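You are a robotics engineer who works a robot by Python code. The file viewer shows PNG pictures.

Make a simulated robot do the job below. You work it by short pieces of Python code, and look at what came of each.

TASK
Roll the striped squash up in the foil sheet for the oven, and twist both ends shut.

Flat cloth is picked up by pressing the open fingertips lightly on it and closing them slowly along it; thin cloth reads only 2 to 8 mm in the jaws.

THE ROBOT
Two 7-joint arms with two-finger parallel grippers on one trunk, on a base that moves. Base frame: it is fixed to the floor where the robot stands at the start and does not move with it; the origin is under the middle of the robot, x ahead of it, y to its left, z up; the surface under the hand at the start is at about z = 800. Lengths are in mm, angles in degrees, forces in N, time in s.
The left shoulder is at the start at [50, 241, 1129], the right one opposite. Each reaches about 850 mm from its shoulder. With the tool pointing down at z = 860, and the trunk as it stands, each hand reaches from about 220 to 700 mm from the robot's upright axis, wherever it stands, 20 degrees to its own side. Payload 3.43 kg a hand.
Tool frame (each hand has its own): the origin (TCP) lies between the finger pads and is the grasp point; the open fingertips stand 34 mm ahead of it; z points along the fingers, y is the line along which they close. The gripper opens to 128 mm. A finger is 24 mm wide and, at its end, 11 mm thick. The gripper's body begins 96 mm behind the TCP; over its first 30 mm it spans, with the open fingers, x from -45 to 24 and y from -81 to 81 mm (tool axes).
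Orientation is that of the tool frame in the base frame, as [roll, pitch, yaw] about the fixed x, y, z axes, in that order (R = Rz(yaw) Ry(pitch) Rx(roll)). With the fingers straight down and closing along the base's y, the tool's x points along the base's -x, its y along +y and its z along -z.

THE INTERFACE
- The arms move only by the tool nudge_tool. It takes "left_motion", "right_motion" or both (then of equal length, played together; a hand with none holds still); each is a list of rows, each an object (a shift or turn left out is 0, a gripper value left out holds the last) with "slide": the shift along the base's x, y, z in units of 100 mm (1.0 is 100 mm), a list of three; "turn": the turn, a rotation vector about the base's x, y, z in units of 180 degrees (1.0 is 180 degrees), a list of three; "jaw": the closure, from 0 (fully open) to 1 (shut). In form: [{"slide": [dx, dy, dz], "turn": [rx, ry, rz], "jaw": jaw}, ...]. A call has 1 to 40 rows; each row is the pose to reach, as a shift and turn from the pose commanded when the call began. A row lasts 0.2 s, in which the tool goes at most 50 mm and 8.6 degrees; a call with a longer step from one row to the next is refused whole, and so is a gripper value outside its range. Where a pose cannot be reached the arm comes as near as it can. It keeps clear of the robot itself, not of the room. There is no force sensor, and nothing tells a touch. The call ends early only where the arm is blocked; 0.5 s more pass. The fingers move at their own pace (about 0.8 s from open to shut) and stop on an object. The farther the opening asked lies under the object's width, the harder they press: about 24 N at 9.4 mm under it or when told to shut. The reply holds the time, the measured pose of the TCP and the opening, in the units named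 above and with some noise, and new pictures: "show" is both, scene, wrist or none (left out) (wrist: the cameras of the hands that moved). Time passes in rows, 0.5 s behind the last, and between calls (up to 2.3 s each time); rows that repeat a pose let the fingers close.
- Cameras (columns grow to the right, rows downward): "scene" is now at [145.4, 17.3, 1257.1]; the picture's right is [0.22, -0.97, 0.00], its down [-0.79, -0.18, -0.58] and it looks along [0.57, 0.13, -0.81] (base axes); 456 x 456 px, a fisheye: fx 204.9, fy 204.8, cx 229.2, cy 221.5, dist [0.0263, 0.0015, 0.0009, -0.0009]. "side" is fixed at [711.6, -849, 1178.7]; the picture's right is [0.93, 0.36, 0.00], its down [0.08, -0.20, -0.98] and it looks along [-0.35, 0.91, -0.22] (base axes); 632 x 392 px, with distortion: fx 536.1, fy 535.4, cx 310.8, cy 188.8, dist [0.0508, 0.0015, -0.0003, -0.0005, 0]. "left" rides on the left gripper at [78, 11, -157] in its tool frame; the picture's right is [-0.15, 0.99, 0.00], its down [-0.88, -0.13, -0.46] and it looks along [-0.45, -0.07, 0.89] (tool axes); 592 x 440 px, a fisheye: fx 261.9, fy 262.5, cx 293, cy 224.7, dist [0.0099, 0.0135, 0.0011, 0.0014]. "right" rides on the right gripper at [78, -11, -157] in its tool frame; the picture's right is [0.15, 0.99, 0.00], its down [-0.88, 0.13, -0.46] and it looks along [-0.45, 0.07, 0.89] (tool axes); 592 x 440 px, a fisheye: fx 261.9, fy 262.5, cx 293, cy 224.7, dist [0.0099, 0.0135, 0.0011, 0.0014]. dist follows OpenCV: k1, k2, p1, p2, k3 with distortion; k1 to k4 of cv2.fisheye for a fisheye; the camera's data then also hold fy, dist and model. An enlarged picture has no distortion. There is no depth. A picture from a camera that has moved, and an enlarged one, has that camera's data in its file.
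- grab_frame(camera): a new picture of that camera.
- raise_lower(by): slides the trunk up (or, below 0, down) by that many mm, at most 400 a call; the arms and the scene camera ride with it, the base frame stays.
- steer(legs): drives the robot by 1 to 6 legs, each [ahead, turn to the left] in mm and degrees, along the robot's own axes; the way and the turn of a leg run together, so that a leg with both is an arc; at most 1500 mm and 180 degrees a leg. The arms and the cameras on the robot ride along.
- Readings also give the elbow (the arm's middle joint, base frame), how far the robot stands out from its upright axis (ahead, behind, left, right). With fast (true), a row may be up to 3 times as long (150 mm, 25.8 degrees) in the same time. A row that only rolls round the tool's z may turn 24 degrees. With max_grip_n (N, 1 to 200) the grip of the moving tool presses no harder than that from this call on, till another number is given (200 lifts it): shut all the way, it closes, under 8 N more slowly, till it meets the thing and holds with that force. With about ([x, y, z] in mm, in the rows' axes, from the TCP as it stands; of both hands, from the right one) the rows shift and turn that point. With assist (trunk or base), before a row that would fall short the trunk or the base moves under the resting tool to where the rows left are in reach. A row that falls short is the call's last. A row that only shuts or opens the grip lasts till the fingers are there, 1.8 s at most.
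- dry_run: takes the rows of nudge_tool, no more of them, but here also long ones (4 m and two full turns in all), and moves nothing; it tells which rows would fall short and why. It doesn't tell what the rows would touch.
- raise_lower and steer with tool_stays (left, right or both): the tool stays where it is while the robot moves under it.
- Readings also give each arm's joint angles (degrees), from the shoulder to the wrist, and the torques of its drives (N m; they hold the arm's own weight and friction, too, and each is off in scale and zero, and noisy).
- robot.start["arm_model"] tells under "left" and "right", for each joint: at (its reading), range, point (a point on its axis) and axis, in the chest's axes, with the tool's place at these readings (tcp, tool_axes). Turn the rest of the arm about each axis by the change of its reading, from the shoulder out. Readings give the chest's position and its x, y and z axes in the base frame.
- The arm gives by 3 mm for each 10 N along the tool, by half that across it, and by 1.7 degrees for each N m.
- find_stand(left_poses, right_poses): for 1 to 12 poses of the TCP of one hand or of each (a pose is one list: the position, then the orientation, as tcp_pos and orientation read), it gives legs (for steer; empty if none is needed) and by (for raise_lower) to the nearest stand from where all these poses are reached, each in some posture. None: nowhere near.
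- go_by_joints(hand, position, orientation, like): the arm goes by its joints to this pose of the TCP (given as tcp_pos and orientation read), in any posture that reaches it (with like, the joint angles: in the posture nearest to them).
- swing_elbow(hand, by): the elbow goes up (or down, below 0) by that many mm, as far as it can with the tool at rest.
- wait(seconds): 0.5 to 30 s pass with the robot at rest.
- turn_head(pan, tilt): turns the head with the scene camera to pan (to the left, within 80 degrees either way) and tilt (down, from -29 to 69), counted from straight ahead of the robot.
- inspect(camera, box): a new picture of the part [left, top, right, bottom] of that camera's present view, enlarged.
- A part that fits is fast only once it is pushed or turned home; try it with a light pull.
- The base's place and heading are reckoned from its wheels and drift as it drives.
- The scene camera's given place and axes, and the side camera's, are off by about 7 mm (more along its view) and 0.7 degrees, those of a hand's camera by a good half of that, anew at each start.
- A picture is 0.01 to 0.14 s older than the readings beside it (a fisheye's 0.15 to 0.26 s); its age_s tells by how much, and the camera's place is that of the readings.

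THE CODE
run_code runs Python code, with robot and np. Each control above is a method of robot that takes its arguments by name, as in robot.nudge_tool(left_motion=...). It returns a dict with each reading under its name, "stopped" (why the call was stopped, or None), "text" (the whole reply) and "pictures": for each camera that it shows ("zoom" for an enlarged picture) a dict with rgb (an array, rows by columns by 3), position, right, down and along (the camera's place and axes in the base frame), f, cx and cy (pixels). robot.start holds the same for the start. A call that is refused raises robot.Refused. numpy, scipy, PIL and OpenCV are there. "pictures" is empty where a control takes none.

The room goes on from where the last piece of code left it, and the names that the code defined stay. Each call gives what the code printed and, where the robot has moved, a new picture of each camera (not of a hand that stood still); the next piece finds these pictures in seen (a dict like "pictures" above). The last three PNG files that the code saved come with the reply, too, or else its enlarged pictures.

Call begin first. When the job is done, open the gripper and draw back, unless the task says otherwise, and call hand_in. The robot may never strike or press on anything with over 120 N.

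Request:
begin()

```text
The code runs in /workdir/runs/start0.
t: 0.0
left_tcp_pos: [337.2, 284.9, 1099.7]
left_orientation: [-180.0, 0.1, 180.0]
left_width: 128.0
left_joint angles: [-15.4, 125.3, 42.0, 116.4, -49.8, 92.6, -134.7]
left_joint torques: [7.08, 6.59, 3.7, -2.79, -0.04, -0.12, 0.04]
left_elbow: [118.9, 487.3, 1306.9]
right_tcp_pos: [381.1, -429.7, 1051.7]
right_orientation: [180.0, -0.1, 179.8]
right_width: 128.2
right_joint angles: [-7.9, 119.3, 15.4, 102.5, 119.6, -89.3, 18.5]
right_joint torques: [7.61, 9.61, 5.69, -2.65, -0.1, -0.02, -0.1]
right_elbow: [91.8, -507.6, 1280.4]
trunk travel left (down, up): [-300.0, 101.0]
robot x, y, heading: [0.6, 3.2, -0.1]
stands out: [426.0, 280.0, 560.0, 579.0]
chest position: [0.0, 0.0, 1129.3]
chest axes: [[1.0, 0.0, 0.0], [0.0, 1.0, 0.0], [0.0, 0.0, 1.0]]
head pan, tilt: [12.9, 54.5]
at 0 s; pictures: scene, right, left, side
```

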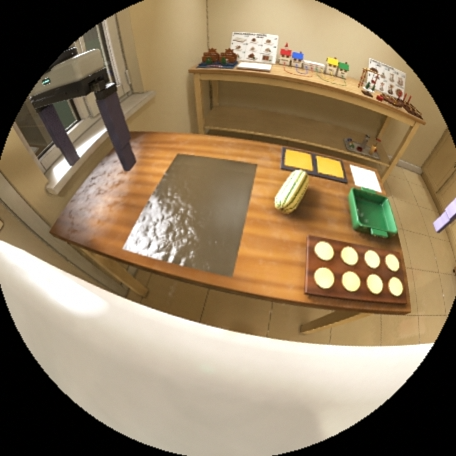

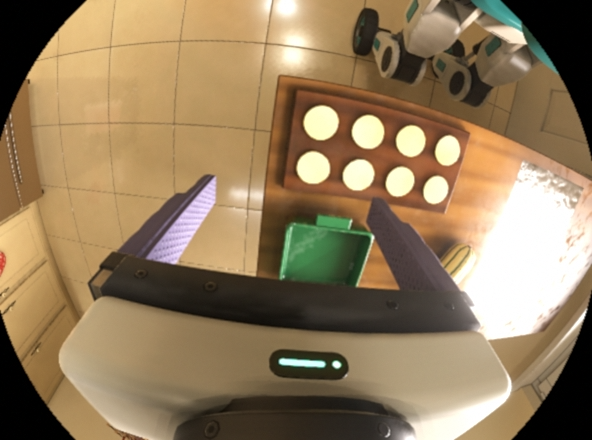

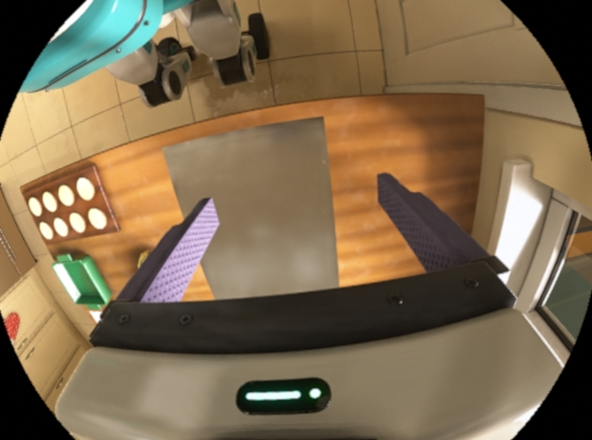

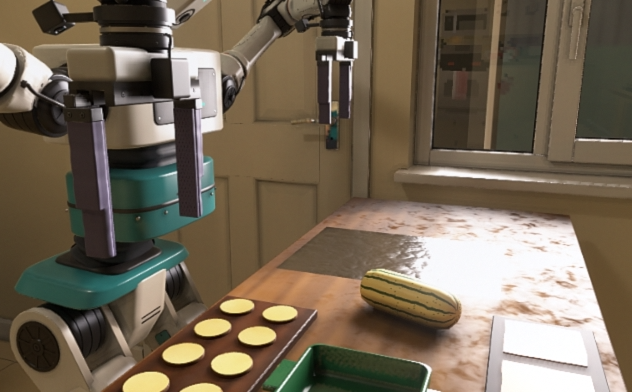

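```python
import cv2, json
from PIL import Image
print(robot.start.keys())
for k,v in robot.start['pictures'].items():
    print(k,{a:b for a,b in v.items() if a!='rgb'})
print(robot.start['arm_model'])
r1=robot.inspect(camera='scene',box=[110,130,330,300])
r2=robot.inspect(camera='side',box=[260,200,500,350])
for r in (r1,r2):
    print(r['text']); print({a:b for a,b in r['pictures']['zoom'].items() if a!='rgb'}, r['pictures']['zoom']['rgb'].shape)
```

```text
dict_keys(['stopped', 'text', 't', 'left_tcp_pos', 'left_orientation', 'left_width', 'left_joint angles', 'left_joint torques', 'left_elbow', 'right_tcp_pos', 'right_orientation', 'right_width', 'right_joint angles', 'right_joint torques', 'right_elbow', 'trunk travel left (down, up)', 'robot x, y, heading', 'stands out', 'chest position', 'chest axes', 'head pan, tilt', 'pictures', 'arm_model'])
scene {'position': array([ 145.4,   17.3, 1257.1]), 'right': array([ 0.2235, -0.9747,  0.    ]), 'down': array([-0.7934, -0.1819, -0.5809]), 'along': array([ 0.5662,  0.1298, -0.814 ]), 'f': 204.9, 'cx': 229.2, 'cy': 221.5, 'fy': 204.8, 'dist': array([ 0.0263,  0.0015,  0.0009, -0.0009]), 'model': 'fisheye', 'age_s': 0.184}
right {'position': array([ 304.1, -441.6, 1208.9]), 'right': array([-1.458e-01,  9.893e-01, -5.000e-04]), 'down': array([0.8807, 0.1301, 0.4556]), 'along': array([ 0.4508,  0.0661, -0.8902]), 'f': 261.9, 'cx': 293.0, 'cy': 224.7, 'fy': 262.5, 'dist': array([0.0099, 0.0135, 0.0011, 0.0014]), 'model': 'fisheye', 'age_s': 0.173}
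left {'position': array([ 259.5,  296.9, 1256.2]), 'right': array([ 0.1466,  0.9892, -0.    ]), 'down': array([ 0.8799, -0.1304,  0.4568]), 'along': array([ 0.4519, -0.0669, -0.8895]), 'f': 261.9, 'cx': 293.0, 'cy': 224.7, 'fy': 262.5, 'dist': array([0.0099, 0.0135, 0.0011, 0.0014]), 'model': 'fisheye', 'age_s': 0.176}
side {'position': array([ 711.6, -849. , 1178.7]), 'right': array([0.9342, 0.3567, 0.    ]), 'down': array([ 0.0782, -0.2047, -0.9757]), 'along': array([-0.348 ,  0.9115, -0.2191]), 'f': 536.1, 'cx': 310.8, 'cy': 188.8, 'fy': 535.4, 'dist': array([ 0.0508,  0.0015, -0.0003, -0.0005,  0.    ]), 'model': 'radial', 'age_s': 0.048}
{'left': {'at': [-15.45, 125.31, 42.04, 116.44, -49.76, 92.65, -134.69], 'range': [[-66.0, 170.0], [-23.0, 147.0], [-147.0, 147.0], [2.0, 144.0], [-164.0, 164.0], [-115.0, 115.0], [-172.0, 172.0]], 'point': [[50.0, 176.7, 0.0], [50.0, 241.1, 0.0], [64.3, 317.0, 51.8], [115.0, 486.4, 179.3], [192.8, 429.4, 196.6], [336.2, 284.6, 206.1], [336.2, 284.6, 151.1]], 'axis': [[0.0, -1.0, 0.0], [0.9639, 0.0, -0.2663], [-0.154, -0.816, -0.5571], [0.484, 0.4293, -0.7625], [-0.7028, 0.7099, -0.0464], [0.7107, 0.7035, 0.0], [-0.0002, 0.0001, 1.0]], 'slides': [False, False, False, False, False, False, False], 'tcp': [336.3, 284.6, -29.9], 'tool_axes': [[-1.0, -0.0004, -0.0002], [-0.0004, 1.0, -0.0001], [0.0002, -0.0001, -1.0]]}, 'right': {'at': [-7.94, 119.33, 15.43, 102.55, 119.63, -89.32, 18.53], 'range': [[-66.0, 170.0], [-23.0, 147.0], [-147.0, 147.0], [2.0, 144.0], [-164.0, 164.0], [-115.0, 115.0], [-172.0, 172.0]], 'point': [[50.0, -176.8, 0.0], [50.0, -241.2, 0.0], [56.3, -322.2, 45.1], [90.7, -508.8, 152.3], [187.4, -494.8, 161.2], [380.9, -430.3, 158.9], [380.9, -430.3, 103.9]], 'axis': [[0.0, -1.0, 0.0], [-0.9904, 0.0, 0.1382], [0.0677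, -0.8718, 0.4852], [-0.1474, 0.4722, 0.8691], [0.9485, 0.3167, -0.0112], [0.3167, -0.9485, 0.0002], [0.0007, 0.0, -1.0]], 'slides': [False, False, False, False, False, False, False], 'tcp': [381.0, -430.3, -77.1], 'tool_axes': [[-1.0, 0.0012, -0.0007], [0.0012, 1.0, 0.0], [0.0007, 0.0, -1.0]]}}
1.75 times; it has an f, cx and cy of its own
{'position': array([ 145.4,   17.3, 1257.1]), 'right': array([ 0.2235, -0.9747,  0.    ]), 'down': array([-0.7934, -0.1819, -0.5809]), 'along': array([ 0.5662,  0.1298, -0.814 ]), 'f': 358.8, 'cx': 251.0, 'cy': 243.2, 'age_s': 0.184} (456, 456, 3)
2.61 times; it has an f, cx and cy of its own
{'position': array([ 711.6, -849. , 1178.7]), 'right': array([0.9342, 0.3567, 0.    ]), 'down': array([ 0.0782, -0.2047, -0.9757]), 'along': array([-0.348 ,  0.9115, -0.2191]), 'f': 1396.9, 'cx': 136.9, 'cy': -29.1, 'age_s': 0.048} (389, 632, 3)
at 0 s; pictures: 002_zoom.png, 003_zoom.png
```

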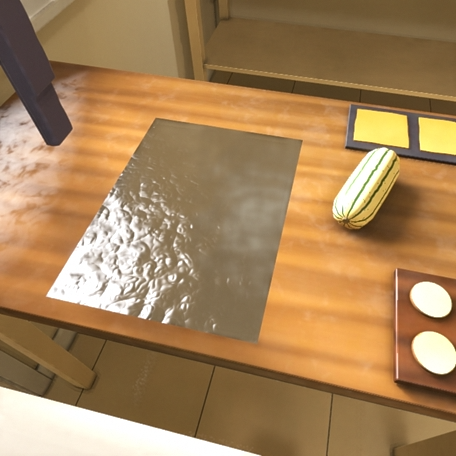

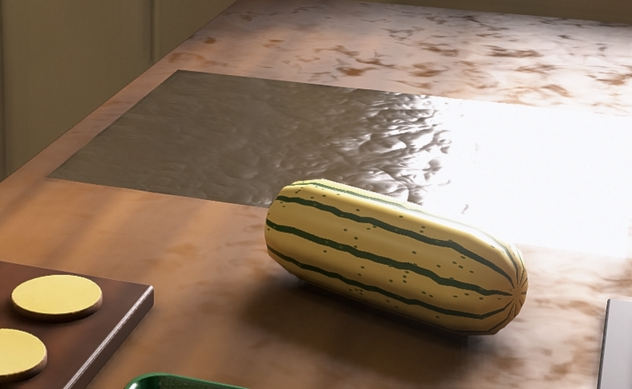

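```python
from scipy.spatial.transform import Rotation as Rot
np.set_printoptions(precision=1,suppress=True)
def ray(c,u,v):
    fx=c['f'];fy=c.get('fy',fx)
    K=np.array([[fx,0,c['cx']],[0,fy,c['cy']],[0,0,1.]])
    p=np.array([[[u,v]]],float)
    m=c.get('model')
    if m=='fisheye':
        x=(u-c['cx'])/fx;y=(v-c['cy'])/fy
        td=np.hypot(x,y);k=c['dist'];t=td
        for i in range(20):
            t=td/(1+k[0]*t**2+k[1]*t**4+k[2]*t**6+k[3]*t**8)
        d=np.array([np.sin(t)*x/td,np.sin(t)*y/td,np.cos(t)])
    elif m:
        q=cv2.undistortPoints(p,K,np.array(c['dist']))[0,0];d=np.array([q[0],q[1],1])
    else:
        d=np.array([(u-c['cx'])/fx,(v-c['cy'])/fy,1])
    d=d[0]*np.array(c['right'])+d[1]*np.array(c['down'])+d[2]*np.array(c['along'])
    return np.array(c['position'],float),d/np.linalg.norm(d)
def onz(c,u,v,z=800):
    o,d=ray(c,u,v);return o+d*(z-o[2])/d[2]
def proj(c,P):
    P=np.array(P,float)-c['position']
    x,y,z=P@c['right'],P@c['down'],P@c['along']
    fx=c['f'];fy=c.get('fy',fx);m=c.get('model')
    if m=='fisheye':
        r=np.hypot(x,y);t=np.arctan2(r,z);k=c['dist']
        td=t*(1+k[0]*t**2+k[1]*t**4+k[2]*t**6+k[3]*t**8)
        a,b=td*x/r,td*y/r
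    elif m:
        a,b=x/z,y/z;k=c['dist'];r2=a*a+b*b
        s=1+k[0]*r2+k[1]*r2*r2
        a,b=a*s+2*k[2]*a*b+k[3]*(r2+2*a*a),b*s+k[2]*(r2+2*b*b)+2*k[3]*a*b
    else:a,b=x/z,y/z
    return np.array([c['cx']+fx*a,c['cy']+fy*b]).T
def tri(*obs):
    A=np.zeros((3,3));b=np.zeros(3);rs=[ray(*o) for o in obs]
    for o,d in rs:
        M=np.eye(3)-np.outer(d,d);A+=M;b+=M@o
    p=np.linalg.solve(A,b)
    return p,[round(float(np.linalg.norm(np.cross(p-o,d))),1) for o,d in rs]
zs=r1['pictures']['zoom'];zd=r2['pictures']['zoom'];S=robot.start['pictures']
for p in [(156,118),(302,140),(258,342),(46,296)]: print('foil',onz(zs,*p))
print('side',onz(zd,48,178),onz(zd,178,70))
print('left',onz(S['left'],164,148),onz(S['left'],323,117))
print(tri((zs,258,342),(zd,48,178),(S['left'],164,148)))
print(tri((zs,46,296),(zd,178,70),(S['left'],323,117)))
print('squash',onz(zs,346,221,835),onz(zs,388,153,835),onz(zd,517,292,835),onz(zd,270,222,835))
print(tri((zs,367,188),(zd,396,258)))
```

```text
foil [731.5 354.8 800. ]
foil [729.2  48.1 800. ]
foil [310.6  45.8 800. ]
foil [308.9 352.7 800. ]
side [299.5  44.7 800. ] [297.9 342.9 800. ]
left [296.1  46.8 800. ] [295.6 343.1 800. ]
(array([301.6,  45.5, 801.7]), [7.9, 2.8, 5.9])
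(array([299.8, 343.8, 804.1]), [7.9, 4.5, 4.6])
squash [511.3 -46.2 835. ] [ 683.2 -107.   835. ] [ 652.8 -103.7  835. ] [498.2 -57.3 835. ]
(array([583.3, -75.4, 834.9]), [3.9, 3.9])
at 0 s; pictures: none, as the robot has not moved
```

```python
ST=dict(robot.start)
def upd(r):
    for k,v in r.items():
        if k not in('pictures',): ST[k]=v
    return r
def RM(o): return Rot.from_euler('xyz',o,degrees=True)
CMD={h:[np.array(ST[h+'_tcp_pos'],float),RM(ST[h+'_orientation'])] for h in('left','right')}
def sync(h=None):
    for k in ([h] if h else ['left','right']):
        CMD[k]=[np.array(ST[k+'_tcp_pos'],float),RM(ST[k+'_orientation'])]
def stat(h=None):
    for k in ([h] if h else ['left','right']):
        print(k,np.array(ST[k+'_tcp_pos']),np.array(ST[k+'_orientation']),'w',ST[k+'_width'],'q',np.round(ST[k+'_joint angles']).astype(int),'tq',np.round(ST[k+'_joint torques'],2).tolist())
def mkrows(h,poses):
    p0,R0=CMD[h];rows=[]
    for p,R,j in poses:
        row={'slide':((np.array(p)-p0)/100).tolist(),'turn':((R*R0.inv()).as_rotvec()/np.pi).tolist()}
        if j is not None: row['jaw']=float(j)
        rows.append(row)
    return rows
def line(p0,R0,p1,R1,n,j=None,j0=None):
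    rv=(R1*R0.inv()).as_rotvec();out=[]
    for i in range(1,n+1):
        s=i/n
        jj=j if (j0 is None or j is None) else j0+(j-j0)*s
        out.append((np.array(p0)+(np.array(p1)-np.array(p0))*s,Rot.from_rotvec(rv*s)*R0,jj))
    return out
def nsteps(p0,R0,p1,R1,v=30,w=7):
    return max(1,int(np.ceil(max(np.linalg.norm(np.array(p1)-p0)/v,np.degrees((R1*R0.inv()).magnitude())/w))))
def play(left=None,right=None,dry=False,**kw):
    P={k:v for k,v in(('left',left),('right',right)) if v}
    n=max(len(v) for v in P.values())
    for k in P: P[k]=list(P[k])+[P[k][-1]]*(n-len(P[k]))
    if dry:
        idx=np.unique(np.linspace(0,n-1,min(n,40)).round().astype(int))
        r=robot.dry_run(**{k+'_motion':mkrows(k,[v[i] for i in idx]) for k,v in P.items()});print(r['text']);return r
    i=0
    while i<n:
        m=min(40,n-i)
        # keep each call's turn under 170 deg
        for k,v in P.items():
            for a in range(m):
                if np.degrees((v[i+a][1]*CMD[k][1].inv()).magnitude())>170: m=min(m,a);break
        r=upd(robot.nudge_tool(**{k+'_motion':mkrows(k,v[i:i+m]) for k,v in P.items()},**kw))
        if r['stopped']:
            print('STOPPED',r['stopped']);print(r['text'][:600])
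            for k in P: sync(k)
            return r
        for k,v in P.items(): CMD[k]=[np.array(v[i+m-1][0],float),v[i+m-1][1]]
        i+=m
    return r
def path(h,p=None,R=None,j=None,v=30,w=7,n=None,j0=None):
    p0,R0=CMD[h]
    p=p0 if p is None else np.array(p,float);R=R0 if R is None else R
    return line(p0,R0,p,R,n or nsteps(p0,R0,p,R,v,w),j,j0)
def mv(h,p=None,R=None,j=None,v=30,w=7,n=None,j0=None,**kw):
    r=play(**{h:path(h,p,R,j,v,w,n,j0)},**kw)
    if not kw.get('dry'): stat(h)
    return r
def down(yaw=0): return Rot.from_euler('z',yaw,degrees=True)*RM([180,0,180])
def rot(ax,a): return Rot.from_euler(ax,a,degrees=True)
def zoom(cam,box):
    return robot.inspect(camera=cam,box=[int(b) for b in box])['pictures']['zoom']
def grab(cam):
    return list(robot.grab_frame(camera=cam)['pictures'].values())[0]
mv('right',[600,-80,1020],down(-17))
```

```text
right [ 525.6 -197.8 1029.8] [179.7   0.2 168.7] w 128.2 q [-66 147  78  79 109 -95  56] tq [15.4, 0.55, 5.49, -1.25, -0.12, 0.11, -0.04]
at 3 s; pictures: scene, right, side
```

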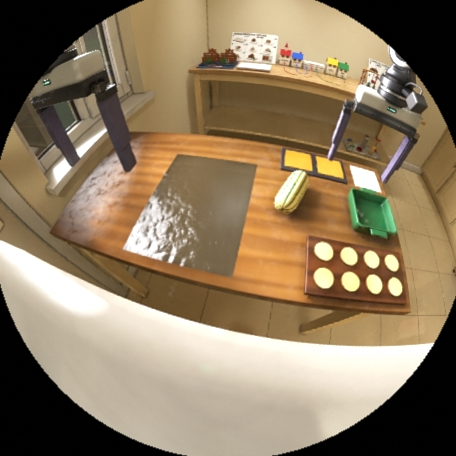

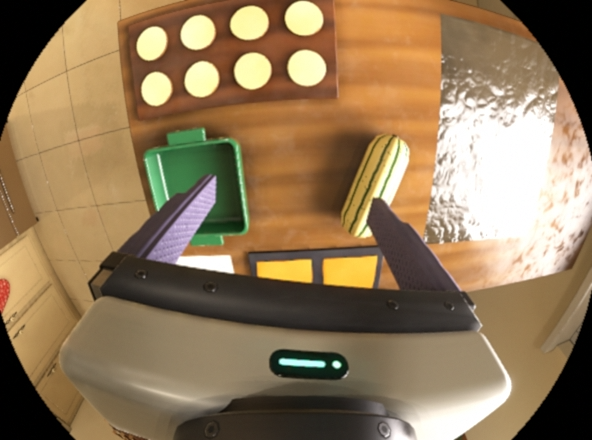

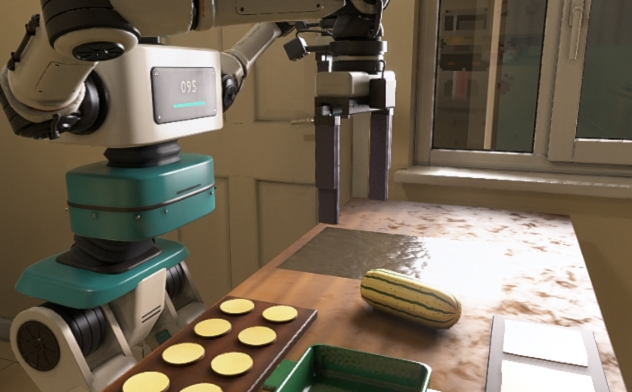

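```python
print(ST['text'])
sync('right')
from scipy.optimize import least_squares
AM=robot.start['arm_model']
def fk(h,q,full=False):
    m=AM[h];R=np.eye(3);t=np.zeros(3);pts=[]
    for i in range(7):
        a=np.array(m['axis'][i]);a=a/np.linalg.norm(a);p=np.array(m['point'][i])
        pts.append(R@p+t)
        th=np.radians(q[i]-m['at'][i]);K=np.array([[0,-a[2],a[1]],[a[2],0,-a[0]],[-a[1],a[0],0]])
        Ri=np.eye(3)+np.sin(th)*K+(1-np.cos(th))*K@K
        t=R@(p-Ri@p)+t;R=R@Ri
    P=R@np.array(m['tcp'])+t;Rt=R@np.array(m['tool_axes']).T
    return (P,Rt,np.array(pts)) if full else (P,Rt)
def chest(): return np.array(ST['chest position'],float),np.array(ST['chest axes'],float).T
def fkw(h,q,ch=None):
    c,A=ch or chest();P,Rt,pts=fk(h,q,True)
    return c+A@P,A@Rt,c+pts@A.T
def ik(h,p,R,q0,ch=None,wq=0.02):
    rg=np.array(AM[h]['range']);c,A=ch or chest()
    pl=A.T@(np.array(p)-c);Rl=A.T@R.as_matrix();q0=np.clip(np.array(q0,float),rg[:,0]+2.1,rg[:,1]-2.1)
    def f(q):
        P,Rt=fk(h,q)
        return np.r_[P-pl,Rot.from_matrix(Rt@Rl.T).as_rotvec()*200,wq*(q-q0)]
    s=least_squares(f,q0,bounds=(rg[:,0]+2,rg[:,1]-2),max_nfev=60)
    return s.x,np.linalg.norm(s.fun[:6])
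def iks(h,p,R,n=25,ch=None):
    rg=np.array(AM[h]['range']);rs=np.random.RandomState(0);out=[]
    for i in range(n):
        q,e=ik(h,p,R,rg[:,0]+(rg[:,1]-rg[:,0])*(0.1+0.8*rs.rand(7)),ch,wq=0.005)
        if e<1.5: out.append((float(np.min(np.minimum(q-rg[:,0],rg[:,1]-q))),q,fkw(h,q,ch)[2][3]))
    out.sort(key=lambda a:-a[0]);return out
print(fkw('right',ST['right_joint angles'])[:2])
for o in iks('right',[583,-77,900],down(-17))[:12]: print(o)
zr=zoom('right',[310,115,450,255])
```

```text
t: 2.6
left_tcp_pos: [337.2, 284.9, 1099.5]
left_orientation: [-180.0, 0.1, 180.0]
left_width: 128.0
left_joint angles: [-15.5, 125.2, 41.9, 116.7, -50.0, 92.4, -134.6]
left_joint torques: [7.07, 6.18, 3.9, -2.9, 0.01, -0.07, 0.03]
left_elbow: [114.4, 487.6, 1305.2]
right_tcp_pos: [525.6, -197.8, 1029.8]
right_orientation: [179.7, 0.2, 168.7]
right_width: 128.2
right_joint angles: [-66.5, 146.7, 77.9, 79.2, 108.9, -94.6, 56.0]
right_joint torques: [15.4, 0.55, 5.49, -1.25, -0.12, 0.11, -0.04]
right_elbow: [298.8, -393.0, 1234.7]
right hand out of reach, approached as far as the arm can: row 10 (row 10: joint 1, 2 at its end (1 is at the shoulder); short by 21.0 mm and 1.0 degrees)
right joints allow a turn about the tool's z of: [110.0, -220.0]
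trunk travel left (down, up): [-300.0, 101.0]
robot x, y, heading: [0.6, 3.2, -0.1]
stands out: [573.0, 280.0, 561.0, 464.0]
chest position: [1.2, 0.2, 1130.2]
chest axes: [[1.0, 0.0, -0.0001], [0.0, 1.0, 0.0], [0.0001, 0.0, 1.0]]
head pan, tilt: [12.9, 54.5]
(array([ 526.7, -198.2, 1029.5]), array([[-1. ,  0.2,  0. ],
       [ 0.2,  1. ,  0. ],
       [-0. ,  0. , -1. ]]))
(32.307059591287725, array([  98.2,    9.5, -105.8,   56.4,  -75.2,   82.7, -118.2]), array([ 357.6, -273.4, 1169. ]))
(31.613520176412578, array([ 101. ,    8.6, -111.6,   56.4,  -69.7,   79.9, -119.1]), array([ 356.2, -269.1, 1181.7]))
(31.25161356217602, array([  97.2,    9.8, -103.6,   56.4,  -77.2,   83.7, -118. ]), array([ 358.1, -274.6, 1164.2]))
(20.10725433094403, array([  86.2,   10.2,  -80.9,   56.4,  -97.8,   94.9, -117.5]), array([ 359.3, -276.6, 1113. ]))
(16.45931912600345, array([  82.7,    9.4,  -73.5,   56.4, -104.7,   98.5, -118.2]), array([ 358.3, -272.9, 1096.3]))
(12.546216415455604, array([  78.9,    8. ,  -65.3,   56.4, -112.5,  102.5, -119.6]), array([ 356.4, -266.2, 1078.7]))
(12.13014007207613, array([  78.5,    7.8,  -64.4,   56.4,   66.7, -102.9,   60.3]), array([ 356.2, -265.3, 1076.8]))
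(3.9247157363930114, array([  70.7,    2.3,  -45.5,   56.4,   47. , -111.1,   54.7]), array([ 348.6, -239.5, 1040.8]))
(2.5045583607757607, array([  69.4,    0.9,  -41.8,   56.4,   42.8, -112.5,   53.2]), array([ 346.6, -232.8, 1034.7]))
(2.0020368926783476, array([  68.9,    0.4,  -40.4,   56.4,   41.2, -113. ,   52.6]), array([ 345.9, -230.2, 1032.6]))
(2.000000000036593, array([  68.9,    0.4,  -40.3,   56.4,   41.1, -113. ,   52.6]), array([ 345.8, -230.2, 1032.6]))
(2.000000000000199, array([  68.9,    0.4,  -40.3,   56.4,   41.1, -113. ,   52.6]), array([ 345.8, -230.2, 1032.6]))
at 3 s; pictures: 006_zoom.png
```

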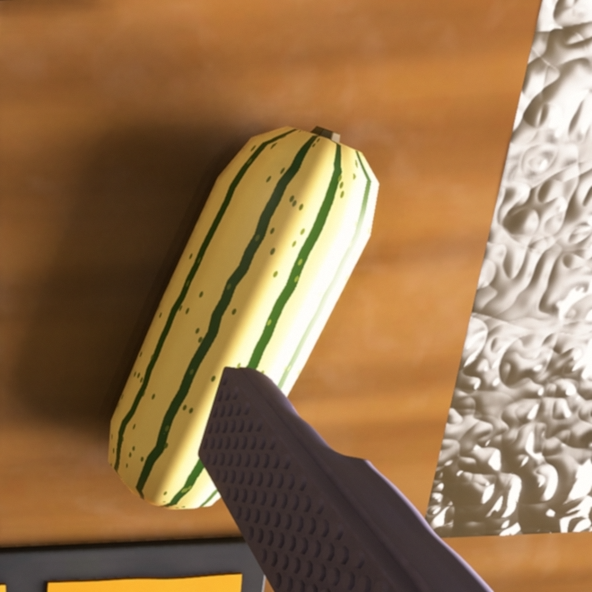

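```python
def fitcyl(obs,x0,z0=800):
    # obs: list of (cam,u,v) on silhouette; params: y at x=580, yaw, r
    def f(x):
        a=np.array([np.cos(x[1]),np.sin(x[1]),0]);c=np.array([580,x[0],z0+x[2]]);o_=[]
        for ob in obs:
            o,d=ray(*ob);n=np.cross(a,d);n/=np.linalg.norm(n);o_.append(abs((c-o)@n)-x[2])
        return o_
    s=least_squares(f,x0);return s.x[0],np.degrees(s.x[1]),s.x[2],s.fun
print(fitcyl([(zr,218,175),(zr,112,420),(zr,372,235),(zr,290,390)],[-77,-.3,35]))
print(onz(zr,326,135,835),onz(zr,160,500,835),onz(zr,428,536),onz(zr,541,0))
print(onz(seen['right'],441,15),onz(seen['right'],425,243))
def goj(h,p,R,like=None):
    kw={} if like is None else {'like':[float(a) for a in like]}
    r=upd(robot.go_by_joints(hand=h,position=[float(a) for a in p],orientation=R.as_euler('xyz',degrees=True).tolist(),**kw))
    if r['stopped']: print('STOPPED',r['stopped'])
    sync(h)
    if np.linalg.norm(CMD[h][0]-p)<3: CMD[h]=[np.array(p,float),R]
    stat(h);return r
_play=play
def play(left=None,right=None,dry=False,**kw):
    P={k:v for k,v in(('left',left),('right',right)) if v}
    n=max(len(v) for v in P.values())
    for k in P: P[k]=list(P[k])+[P[k][-1]]*(n-len(P[k]))
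    if dry:
        idx=np.unique(np.linspace(0,n-1,min(n,40)).round().astype(int))
        r=robot.dry_run(**{k+'_motion':mkrows(k,[v[i] for i in idx]) for k,v in P.items()});print(r['text']);return r
    i=0
    while i<n:
        m=min(40,n-i)
        for k,v in P.items():
            for a in range(m):
                if np.degrees((v[i+a][1]*CMD[k][1].inv()).magnitude())>170: m=min(m,a);break
        r=upd(robot.nudge_tool(**{k+'_motion':mkrows(k,v[i:i+m]) for k,v in P.items()},**kw))
        if r['stopped'] or 'out of reach' in r['text']:
            for k in P: sync(k)
            stat()
            raise RuntimeError('STOPPED %s | %s'%(r['stopped'],[l for l in r['text'].split('\n') if 'reach' in l or 'block' in l]))
        for k,v in P.items(): CMD[k]=[np.array(v[i+m-1][0],float),v[i+m-1][1]]
        i+=m
    return r
for o in iks('right',[560,-120,1000],down(-17))[:6]: print(o)
r=goj('right',[570,-90,1000],down(-17),like=[100,10,-105,56,-75,82,-118])
```

```text
(np.float64(-79.91269498713076), np.float64(-20.127210018835715), np.float64(31.136421126878073), array([ 0.1, -0.1,  0.1, -0.1]))
[498.7 -52.1 835. ] [ 652.5 -104.6  835. ] [701.4  42.  800. ] [458.5  37.7 800. ]
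[302.3  39.4 800. ] [699.2  44.9 800. ]
(28.629388625455093, array([ 114. ,   16.9, -112.7,   65.9,  -62.9,   86.4, -119.5]), array([ 330.2, -313.7, 1245.8]))
(24.403424636733945, array([ 109.5,   18.3, -104.3,   65.9,  -69.9,   90.6, -117.7]), array([ 335.8, -320.2, 1225.9]))
(22.068356781071174, array([ 107.1,   18.8,  -99.7,   65.9,  -73.6,   92.9, -116.9]), array([ 338.7, -322.5, 1214.9]))
(9.045936046235681, array([  93.7,   18.3,  -75.2,   65.9,  -93.4,  106. , -115.4]), array([ 350.6, -319.9, 1154.6]))
(2.0000000002861213, array([  87. ,   15.8,  -62.3,   65.9, -104.5,  113. , -116.6]), array([ 354.3, -308.2, 1123.3]))
(2.00000000000459, array([  87. ,   15.8,  -62.3,   65.9,   75.5, -113. ,   63.5]), array([ 354.4, -308.2, 1123.3]))
right [570.9 -90.  999.5] [-179.9   -0.1  163.1] w 128.2 q [ 106   12 -100   58  -73   93 -118] tq [17.3, 0.76, 5.22, -1.1, -0.1, 0.1, -0.06]
at 10 s; pictures: scene, right, side
```

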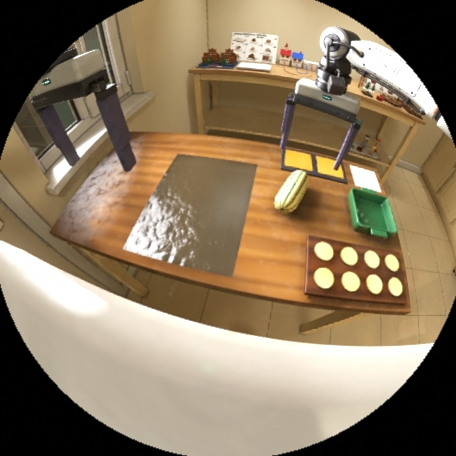

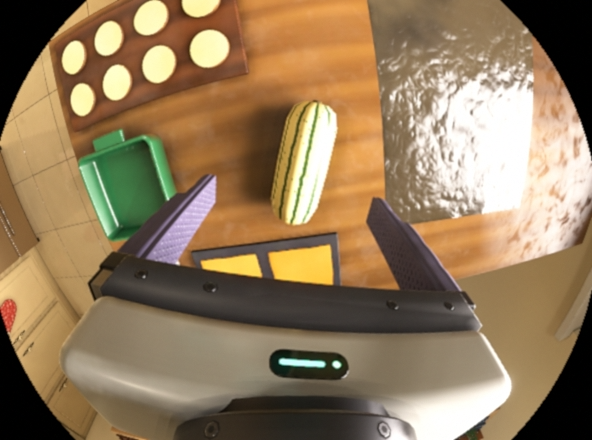

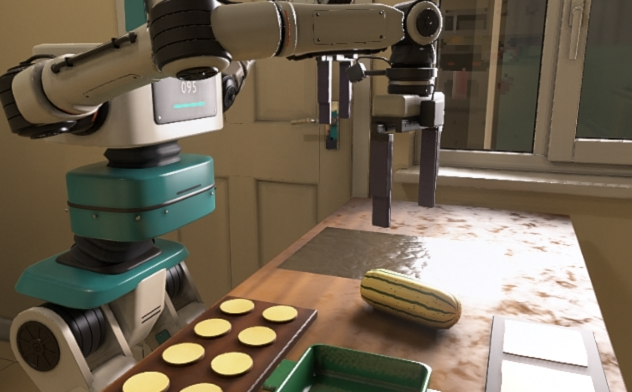

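```python
c1=seen['right']
zr2=zoom('right',[235,90,375,230])
zr3=zoom('right',[350,0,560,230])
print(onz(c1,383,220),onz(c1,522,207))
```

```text
[686.   36.6 800. ] [700.4 341.5 800. ]
at 10 s; pictures: 009_zoom.png, 010_zoom.png
```

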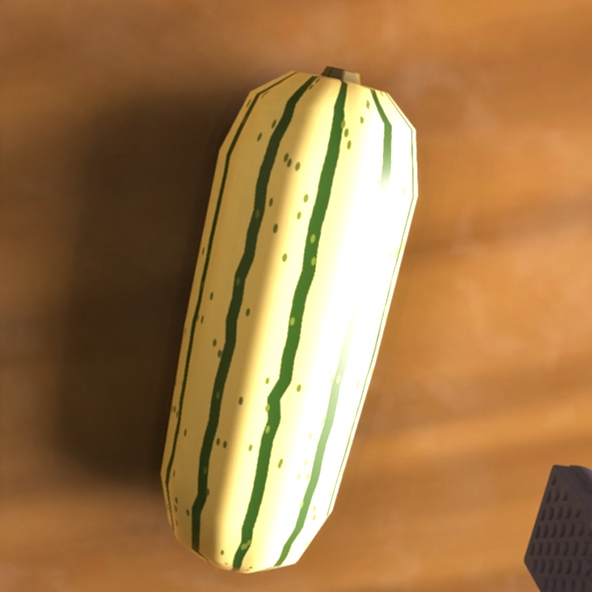

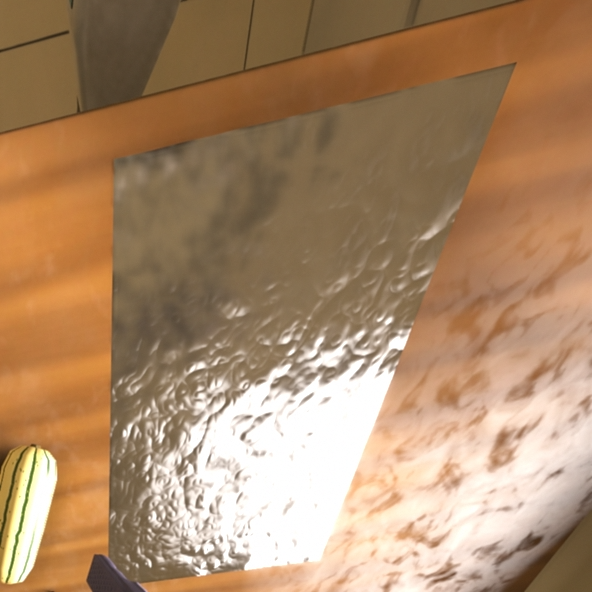

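```python
print(fitcyl([(zr2,218,155),(zr2,162,470),(zr2,418,200),(zr2,334,510),(zr,218,175),(zr,112,420),(zr,372,235),(zr,290,390)],[-77,-.3,35]))
print(onz(zr2,343,72,831),onz(zr2,238,560,831))
for p in [(114,159),(515,63),(322,560),(108,584),(0,132),(525,0)]: print(onz(zr3,*p))
print(tri((zr,326,130),(zr2,343,70)))
print(tri((zr3,114,159),(seen['left'] if 'left' in seen else S['left'],164,148),(zd,48,178)))
```

```text
(np.float64(-79.36768215567547), np.float64(-20.03391343182957), np.float64(31.235692123033296), array([-0.2, -0.3,  0.8,  0.6,  0.4,  0.4, -0.4, -0.7]))
[498.4 -48.7 831. ] [ 653.1 -103.4  831. ]
[299.8  38.6 800. ]
[298.7 332.4 800. ]
[701.3 337.2 800. ]
[695.8  40.4 800. ]
[272.6 -51.7 800. ]
[271.7 322.1 800. ]
(array([498.2, -48.1, 824.7]), [0.2, 0.2])
(array([297.9,  43.2, 797.7]), [3.7, 2.6, 3.2])
at 10 s; pictures: none, as the robot has not moved
```

```python
L=S['left']
print('table left',onz(L,484,95),onz(L,478,250), onz(S['side'],572,216),onz(S['side'],355,199))
print('sill',tri((L,505,162),(S['side'],396,172)),tri((L,505,162),(S['scene'],48,186)))
print('floor/door',onz(L,388,90,0),onz(L,383,20,0))
print('tray',onz(c1,246,72,815),onz(c1,72,128,815))
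print('board',onz(c1,339,233,805),onz(c1,192,251,805))
for p in ([499,168,850],[499,168,900]):
    print(p,[ (round(o[0]),o[1]) for o in iks('right',p,down(0))[:3]])
r=robot.turn_head(pan=60,tilt=35);upd(r)
Image.fromarray(r['pictures']['scene']['rgb']).resize((912,912)).save('a.png')
r=robot.turn_head(pan=13,tilt=52);upd(r)
```

```text
table left [264.6 673.8 800. ] [628.9 708.6 800. ] [861.3 666.3 800. ] [282.2 643.9 800. ]
sill (array([388.8, 674.2, 879.5]), [7.9, 7.9]) (array([350. , 576.8, 972.5]), [1.1, 1.1])
floor/door [254. 754.   0.] [-93.  770.6   0. ]
tray [ 446.6 -130.2  815. ] [ 441.5 -430.1  815. ]
board [695.6 -36.1 805. ] [ 695.1 -279.7  805. ]
[499, 168, 850] []
[499, 168, 900] []
at 13 s; pictures: scene, side, a.png
```

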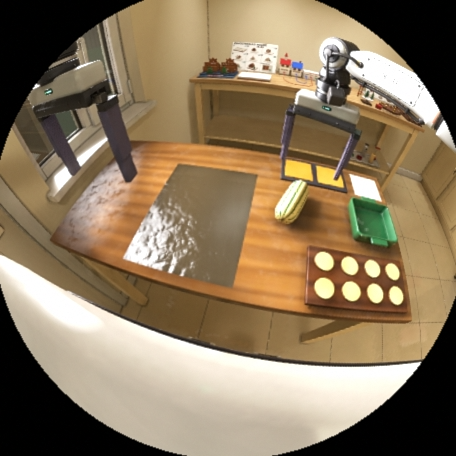

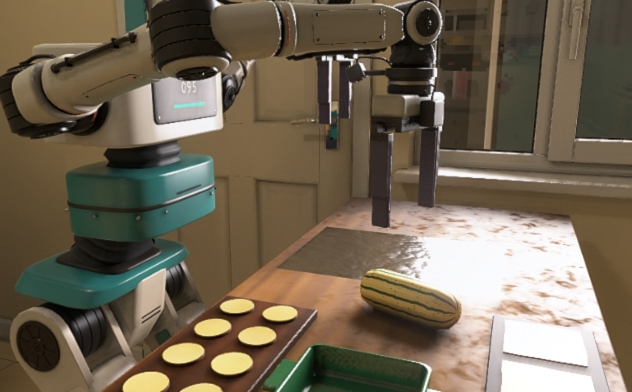

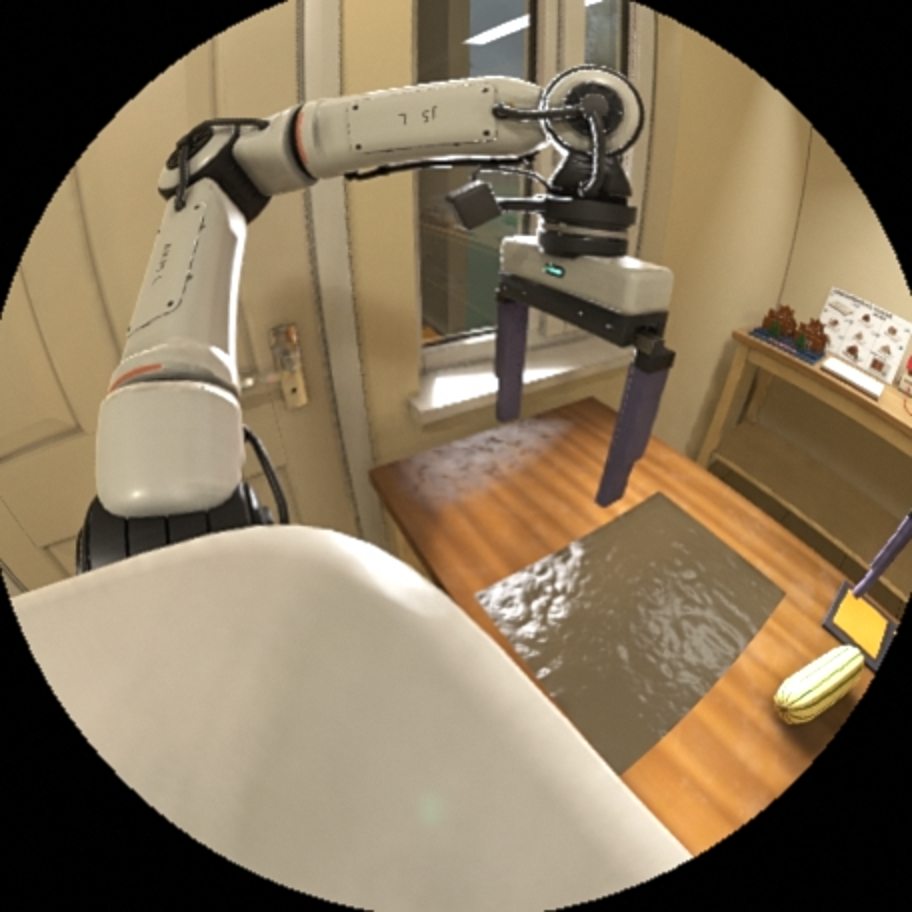

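```python
sol=iks('left',[430,220,1020],down(0),n=30)
for o in sol[:10]: print(o)
```

```text
(18.346084381115418, array([ 113.4,   48.5,  -96.3,  105.6,  -72.1,   96.7, -122.7]), array([ 253.4,  459.9, 1215.1]))
(13.552721002878101, array([ 106.1,   48.6,  -87. ,  105.6,  -75.5,  101.4, -121.3]), array([ 261.3,  460.3, 1191.6]))
(7.857703284170412, array([-58.1, 132.7,  72.8, 105.6, 112.1, -91. ,  55.2]), array([ 243.9,  455.8, 1243.1]))
(6.346844946321525, array([  95.5,   47.4,  -73.5,  105.6,  -80.4,  108.7, -119.7]), array([ 272.6,  456.2, 1156.9]))
(5.874513973635658, array([-38.8, 141.1,  46.3, 105.6, 125.5, -76.2,  47.1]), array([ 217.8,  424.3, 1316.4]))
(5.848049036681857, array([  94.8,   47.3,  -72.6,  105.6,  -80.8,  109.2, -119.6]), array([ 273.4,  455.7, 1154.6]))
(2.6632403379062026, array([  90.6,   46.2,  -67. ,  105.6,   97. , -112.3,   60.9]), array([ 278. ,  451.9, 1139.7]))
(2.0000000012045405, array([ -34.3,  145. ,   39.4,  105.6,  -49.6,   71.9, -136.4]), array([ 210.1,  408.4, 1336.9]))
(2.0000000002888925, array([  89.7,   45.9,  -65.9,  105.6,   96.6, -113. ,   60.9]), array([ 279. ,  451. , 1136.7]))
(2.00000000000108, array([  89.7,   45.9,  -65.9,  105.6,  -83.4,  113. , -119. ]), array([ 279. ,  451. , 1136.7]))
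at 13 s; pictures: none, as the robot has not moved
```

```python
goj('left',[430,220,1020],down(0),like=[113,48,-96,105,-72,97,-122])
r=upd(robot.steer(legs=[[0,-35],[-175,0],[0,35],[170,0]]));print(r['text']);sync()
```

```text
left [ 429.2  220.8 1020.3] [ 179.9   -0.1 -179.8] w 128.0 q [ 111   48  -93  105  -73   99 -122] tq [11.82, -0.84, 5.36, -0.61, -0.14, -0.07, 0.07]
t: 23.9
left_tcp_pos: [453.9, 324.1, 1019.8]
left_orientation: [-180.0, 0.0, -179.3]
left_width: 128.0
left_joint angles: [110.5, 48.5, -92.3, 105.4, -73.3, 98.8, -121.8]
left_joint torques: [12.31, -0.43, 5.25, -0.58, -0.04, -0.1, 0.04]
left_elbow: [280.1, 564.5, 1202.4]
right_tcp_pos: [598.5, 16.7, 999.5]
right_orientation: [-179.9, -0.2, 163.5]
right_width: 128.2
right_joint angles: [106.8, 12.2, -100.3, 58.0, -72.5, 93.4, -118.2]
right_joint torques: [16.99, 0.42, 4.97, -1.94, -0.07, 0.07, -0.07]
right_elbow: [373.8, -180.5, 1215.2]
trunk travel left (down, up): [-299.0, 102.0]
robot x, y, heading: [28.8, 106.5, 0.5]
stands out: [619.0, 280.0, 522.0, 356.0]
chest position: [27.7, 101.3, 1127.9]
chest axes: [[1.0, 0.0086, -0.0002], [-0.0086, 1.0, 0.0], [0.0002, 0.0, 1.0]]
head pan, tilt: [13.0, 52.0]
at 24 s; pictures: scene, right, left, side
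```

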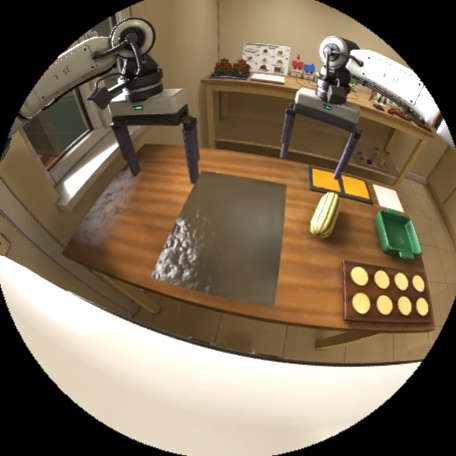

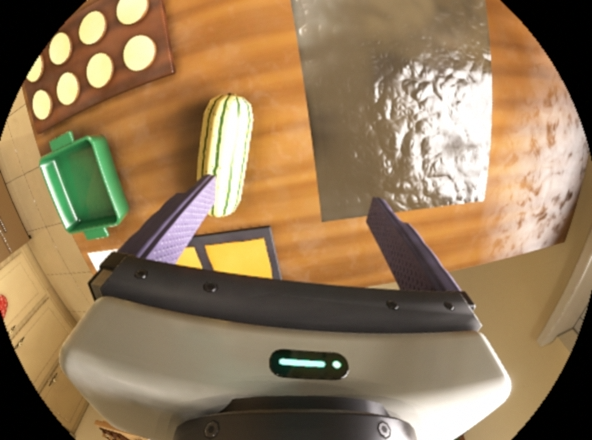

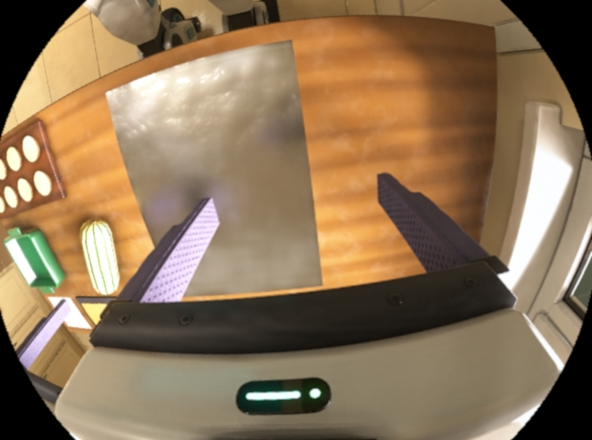

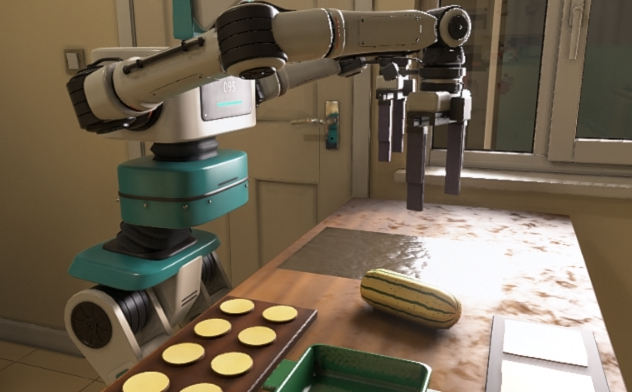

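```python
cl=seen['left'];cr=seen['right']
print('L',onz(cl,106,93),onz(cl,291,40),onz(cl,322,285))
print('R',onz(cr,322,221),onz(cr,486,201),onz(cr,230,95,831))
mv('right',[576,-78,950],down(-20))
zr=zoom('right',[215,90,375,250])
```

```text
L [294.4  41.8 800. ] [291.6 342.5 800. ] [702.3 345.1 800. ]
R [701.5  45.1 800. ] [702.6 343.6 800. ] [501.2 -48.2 831. ]
right [576.8 -79.5 948.8] [179.7   0.3 159.9] w 128.2 q [ 104   31 -103   77  -77   88 -115] tq [15.64, -1.23, 5.5, -1.34, -0.03, 0.13, -0.14]
at 25 s; pictures: scene, right, side, 018_zoom.png
```

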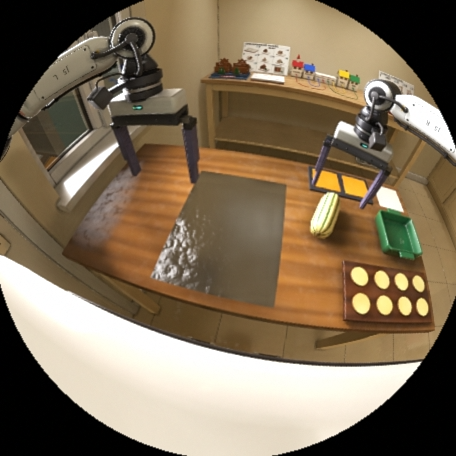

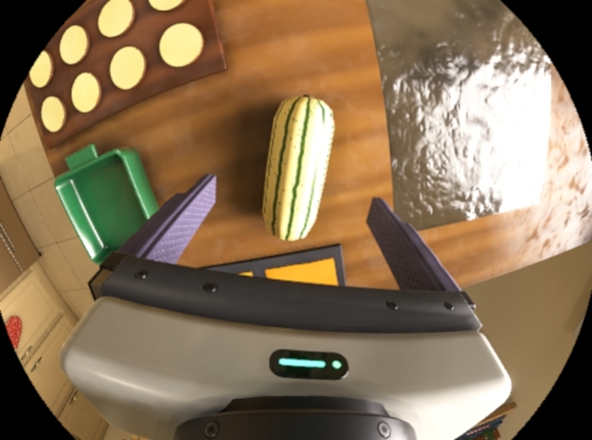

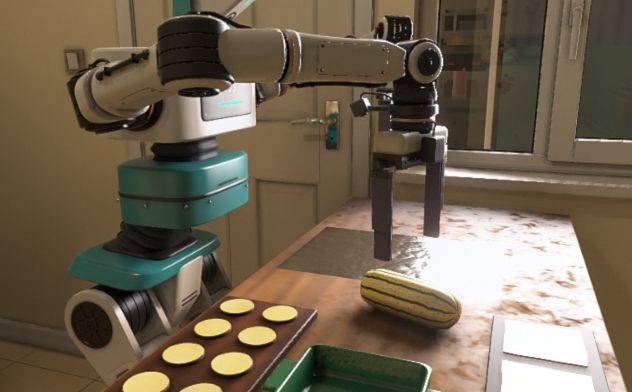

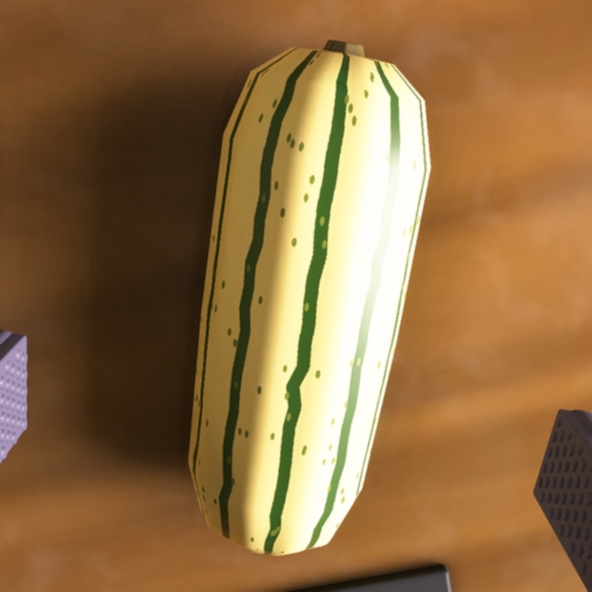

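```python
print(fitcyl([(zr,222,140),(zr,188,460),(zr,431,170),(zr,363,490)],[-77,-.3,35]))
print(onz(zr,345,45,831),onz(zr,278,535,831))
mv('right',[577,-78,846],down(-20),v=20)
mv('right',j=1,n=8,max_grip_n=20)
mv('right',[577,-78,900],v=15)
```

```text
(np.float64(-76.35507785188793), np.float64(-20.096664094524566), np.float64(31.335454603692156), array([-0.,  0., -0.,  0.]))
[499.9 -46.8 831. ] [652.3 -98.2 831. ]
right [577.9 -80.5 846.8] [180.    0.1 160.1] w 128.2 q [  95   30 -107   77  -82   77 -114] tq [16.55, -0.27, 5.64, -0.46, -0.2, -0.08, -0.02]
right [578.  -80.3 847. ] [-179.9    0.2  160.1] w 0.1 q [  95   30 -107   77  -82   77 -114] tq [16.55, -0.6, 6.22, -0.82, -0.11, 0.0, -0.03]
right [577.5 -79.3 901.6] [180.    0.2 160.1] w 0.1 q [ 100   30 -104   78  -80   83 -114] tq [15.62, -0.51, 5.7, -0.59, -0.1, 0.03, 0.0]
at 33 s; pictures: scene, right, side
```

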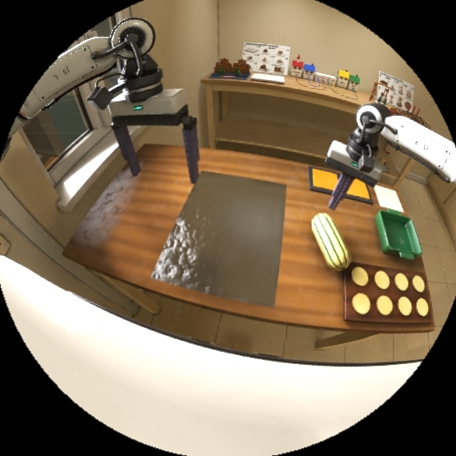

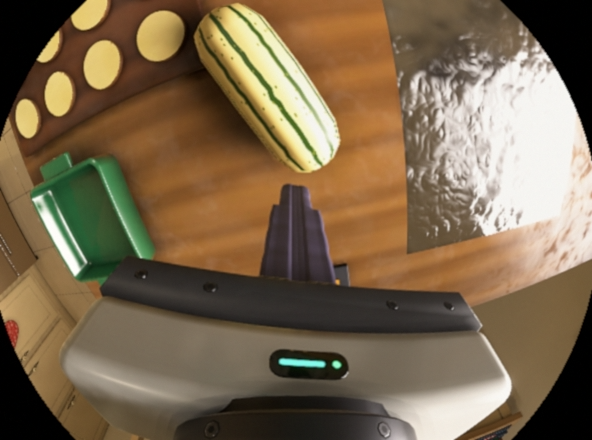

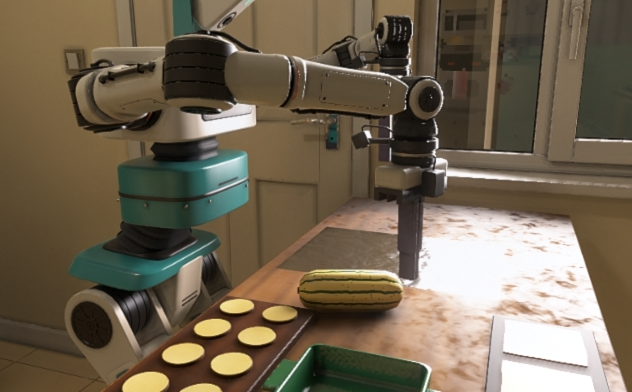

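```python
print(ST['text'])
mv('right',[540,-100,960],down(10),v=20,j=0)
robot.wait(seconds=1)
zr=zoom('right',[150,20,400,270])
zd2=zoom('side',[220,230,440,360])
```

```text
t: 33.1
left_tcp_pos: [454.4, 324.2, 1019.9]
left_orientation: [179.9, 0.0, -179.3]
left_width: 128.0
left_joint angles: [110.5, 48.5, -92.4, 105.4, -73.4, 98.8, -121.8]
left_joint torques: [12.11, -0.8, 5.33, -0.57, -0.03, -0.12, 0.04]
left_elbow: [283.2, 562.3, 1200.8]
right_tcp_pos: [577.5, -79.3, 901.6]
right_orientation: [180.0, 0.2, 160.1]
right_width: 0.1
right_joint angles: [99.9, 30.5, -104.5, 77.5, -79.7, 82.7, -114.4]
right_joint torques: [15.62, -0.51, 5.7, -0.59, -0.1, 0.03, 0.0]
right_elbow: [353.5, -276.7, 1169.6]
right joints allow a turn about the tool's z of: [300.0, -50.0]
trunk travel left (down, up): [-299.0, 102.0]
robot x, y, heading: [27.5, 105.5, 0.4]
stands out: [596.0, 280.0, 522.0, 452.0]
chest position: [28.1, 101.3, 1128.3]
chest axes: [[1.0, 0.0086, 0.0], [-0.0086, 1.0, 0.0], [0.0, 0.0, 1.0]]
head pan, tilt: [13.0, 52.0]
right [ 540.5 -101.2  962. ] [-179.8    0.2 -169.8] w 127.9 q [ 107   38 -102   88  -77   89 -141] tq [14.93, -1.17, 6.26, -0.91, -0.24, -0.08, -0.03]
at 36 s; pictures: scene, right, side, 026_zoom.png, 027_zoom.png
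```

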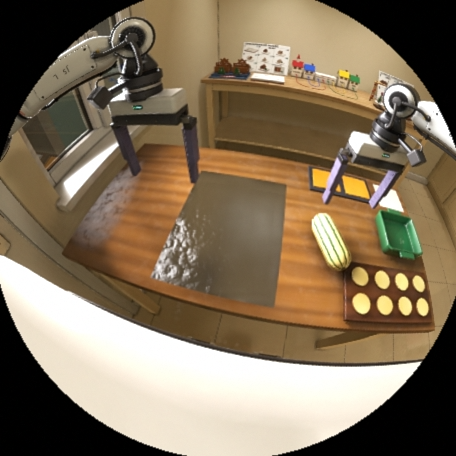

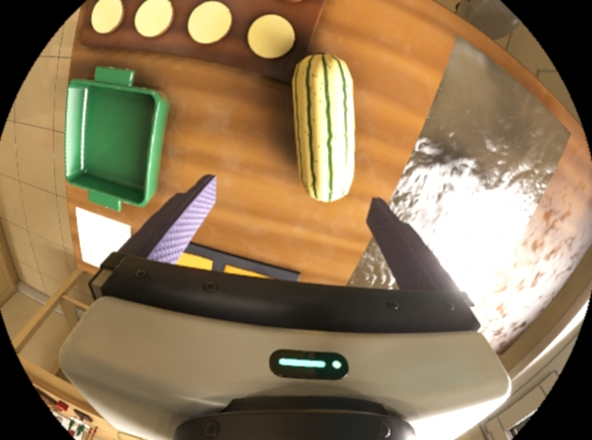

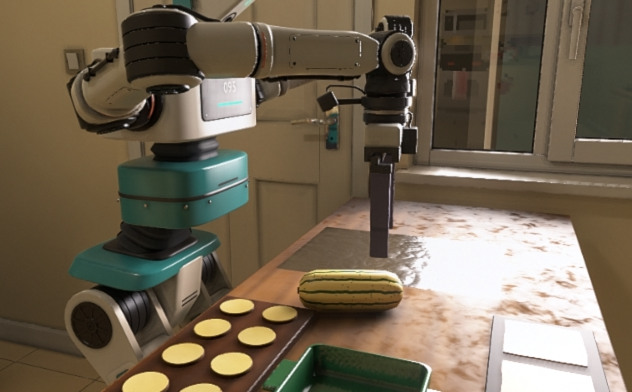

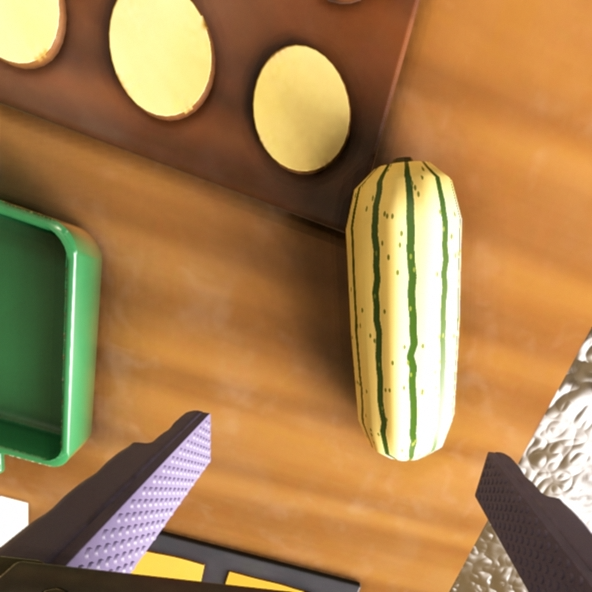

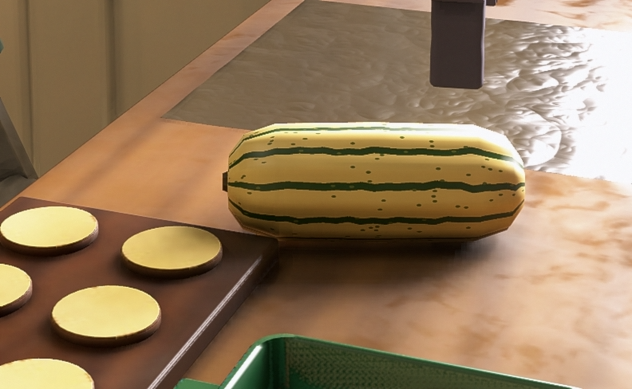

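```python
f=fitcyl([(zr,346,235),(zr,356,400),(zr,462,225),(zr,455,405)],[-77,.3,32]);print(f)
a=onz(zr,402,160,831);b=onz(zr,405,448,831);print(a,b,(a+b)/2,np.linalg.norm(a-b))
print(onz(zd2,228,181,831),onz(zd2,526,185,831))
print(tri((zr,402,158),(zd2,224,181)))
print('tray edge',onz(zr,418,0,815),onz(zr,378,150,815),onz(zr,0,100,815),onz(zr,340,230,815))
```

```text
(np.float64(-44.258685168189935), np.float64(22.465002421039628), np.float64(31.369123906446358), array([-0.1,  0.1, -0.1,  0.1]))
[ 410.5 -114.4  831. ] [556.8 -54.2 831. ] [483.7 -84.3 831. ] 158.1263466305444
[ 407.  -102.7  831. ] [563.7 -48.8 831. ]
(array([ 410.3, -115.1,  836.4]), [0.6, 0.6])
tray edge [ 346.9 -129.5  815. ] [ 407.4 -127.7  815. ] [ 449.9 -321.4  815. ] [ 449.2 -135.8  815. ]
at 36 s; pictures: none, as the robot has not moved
```

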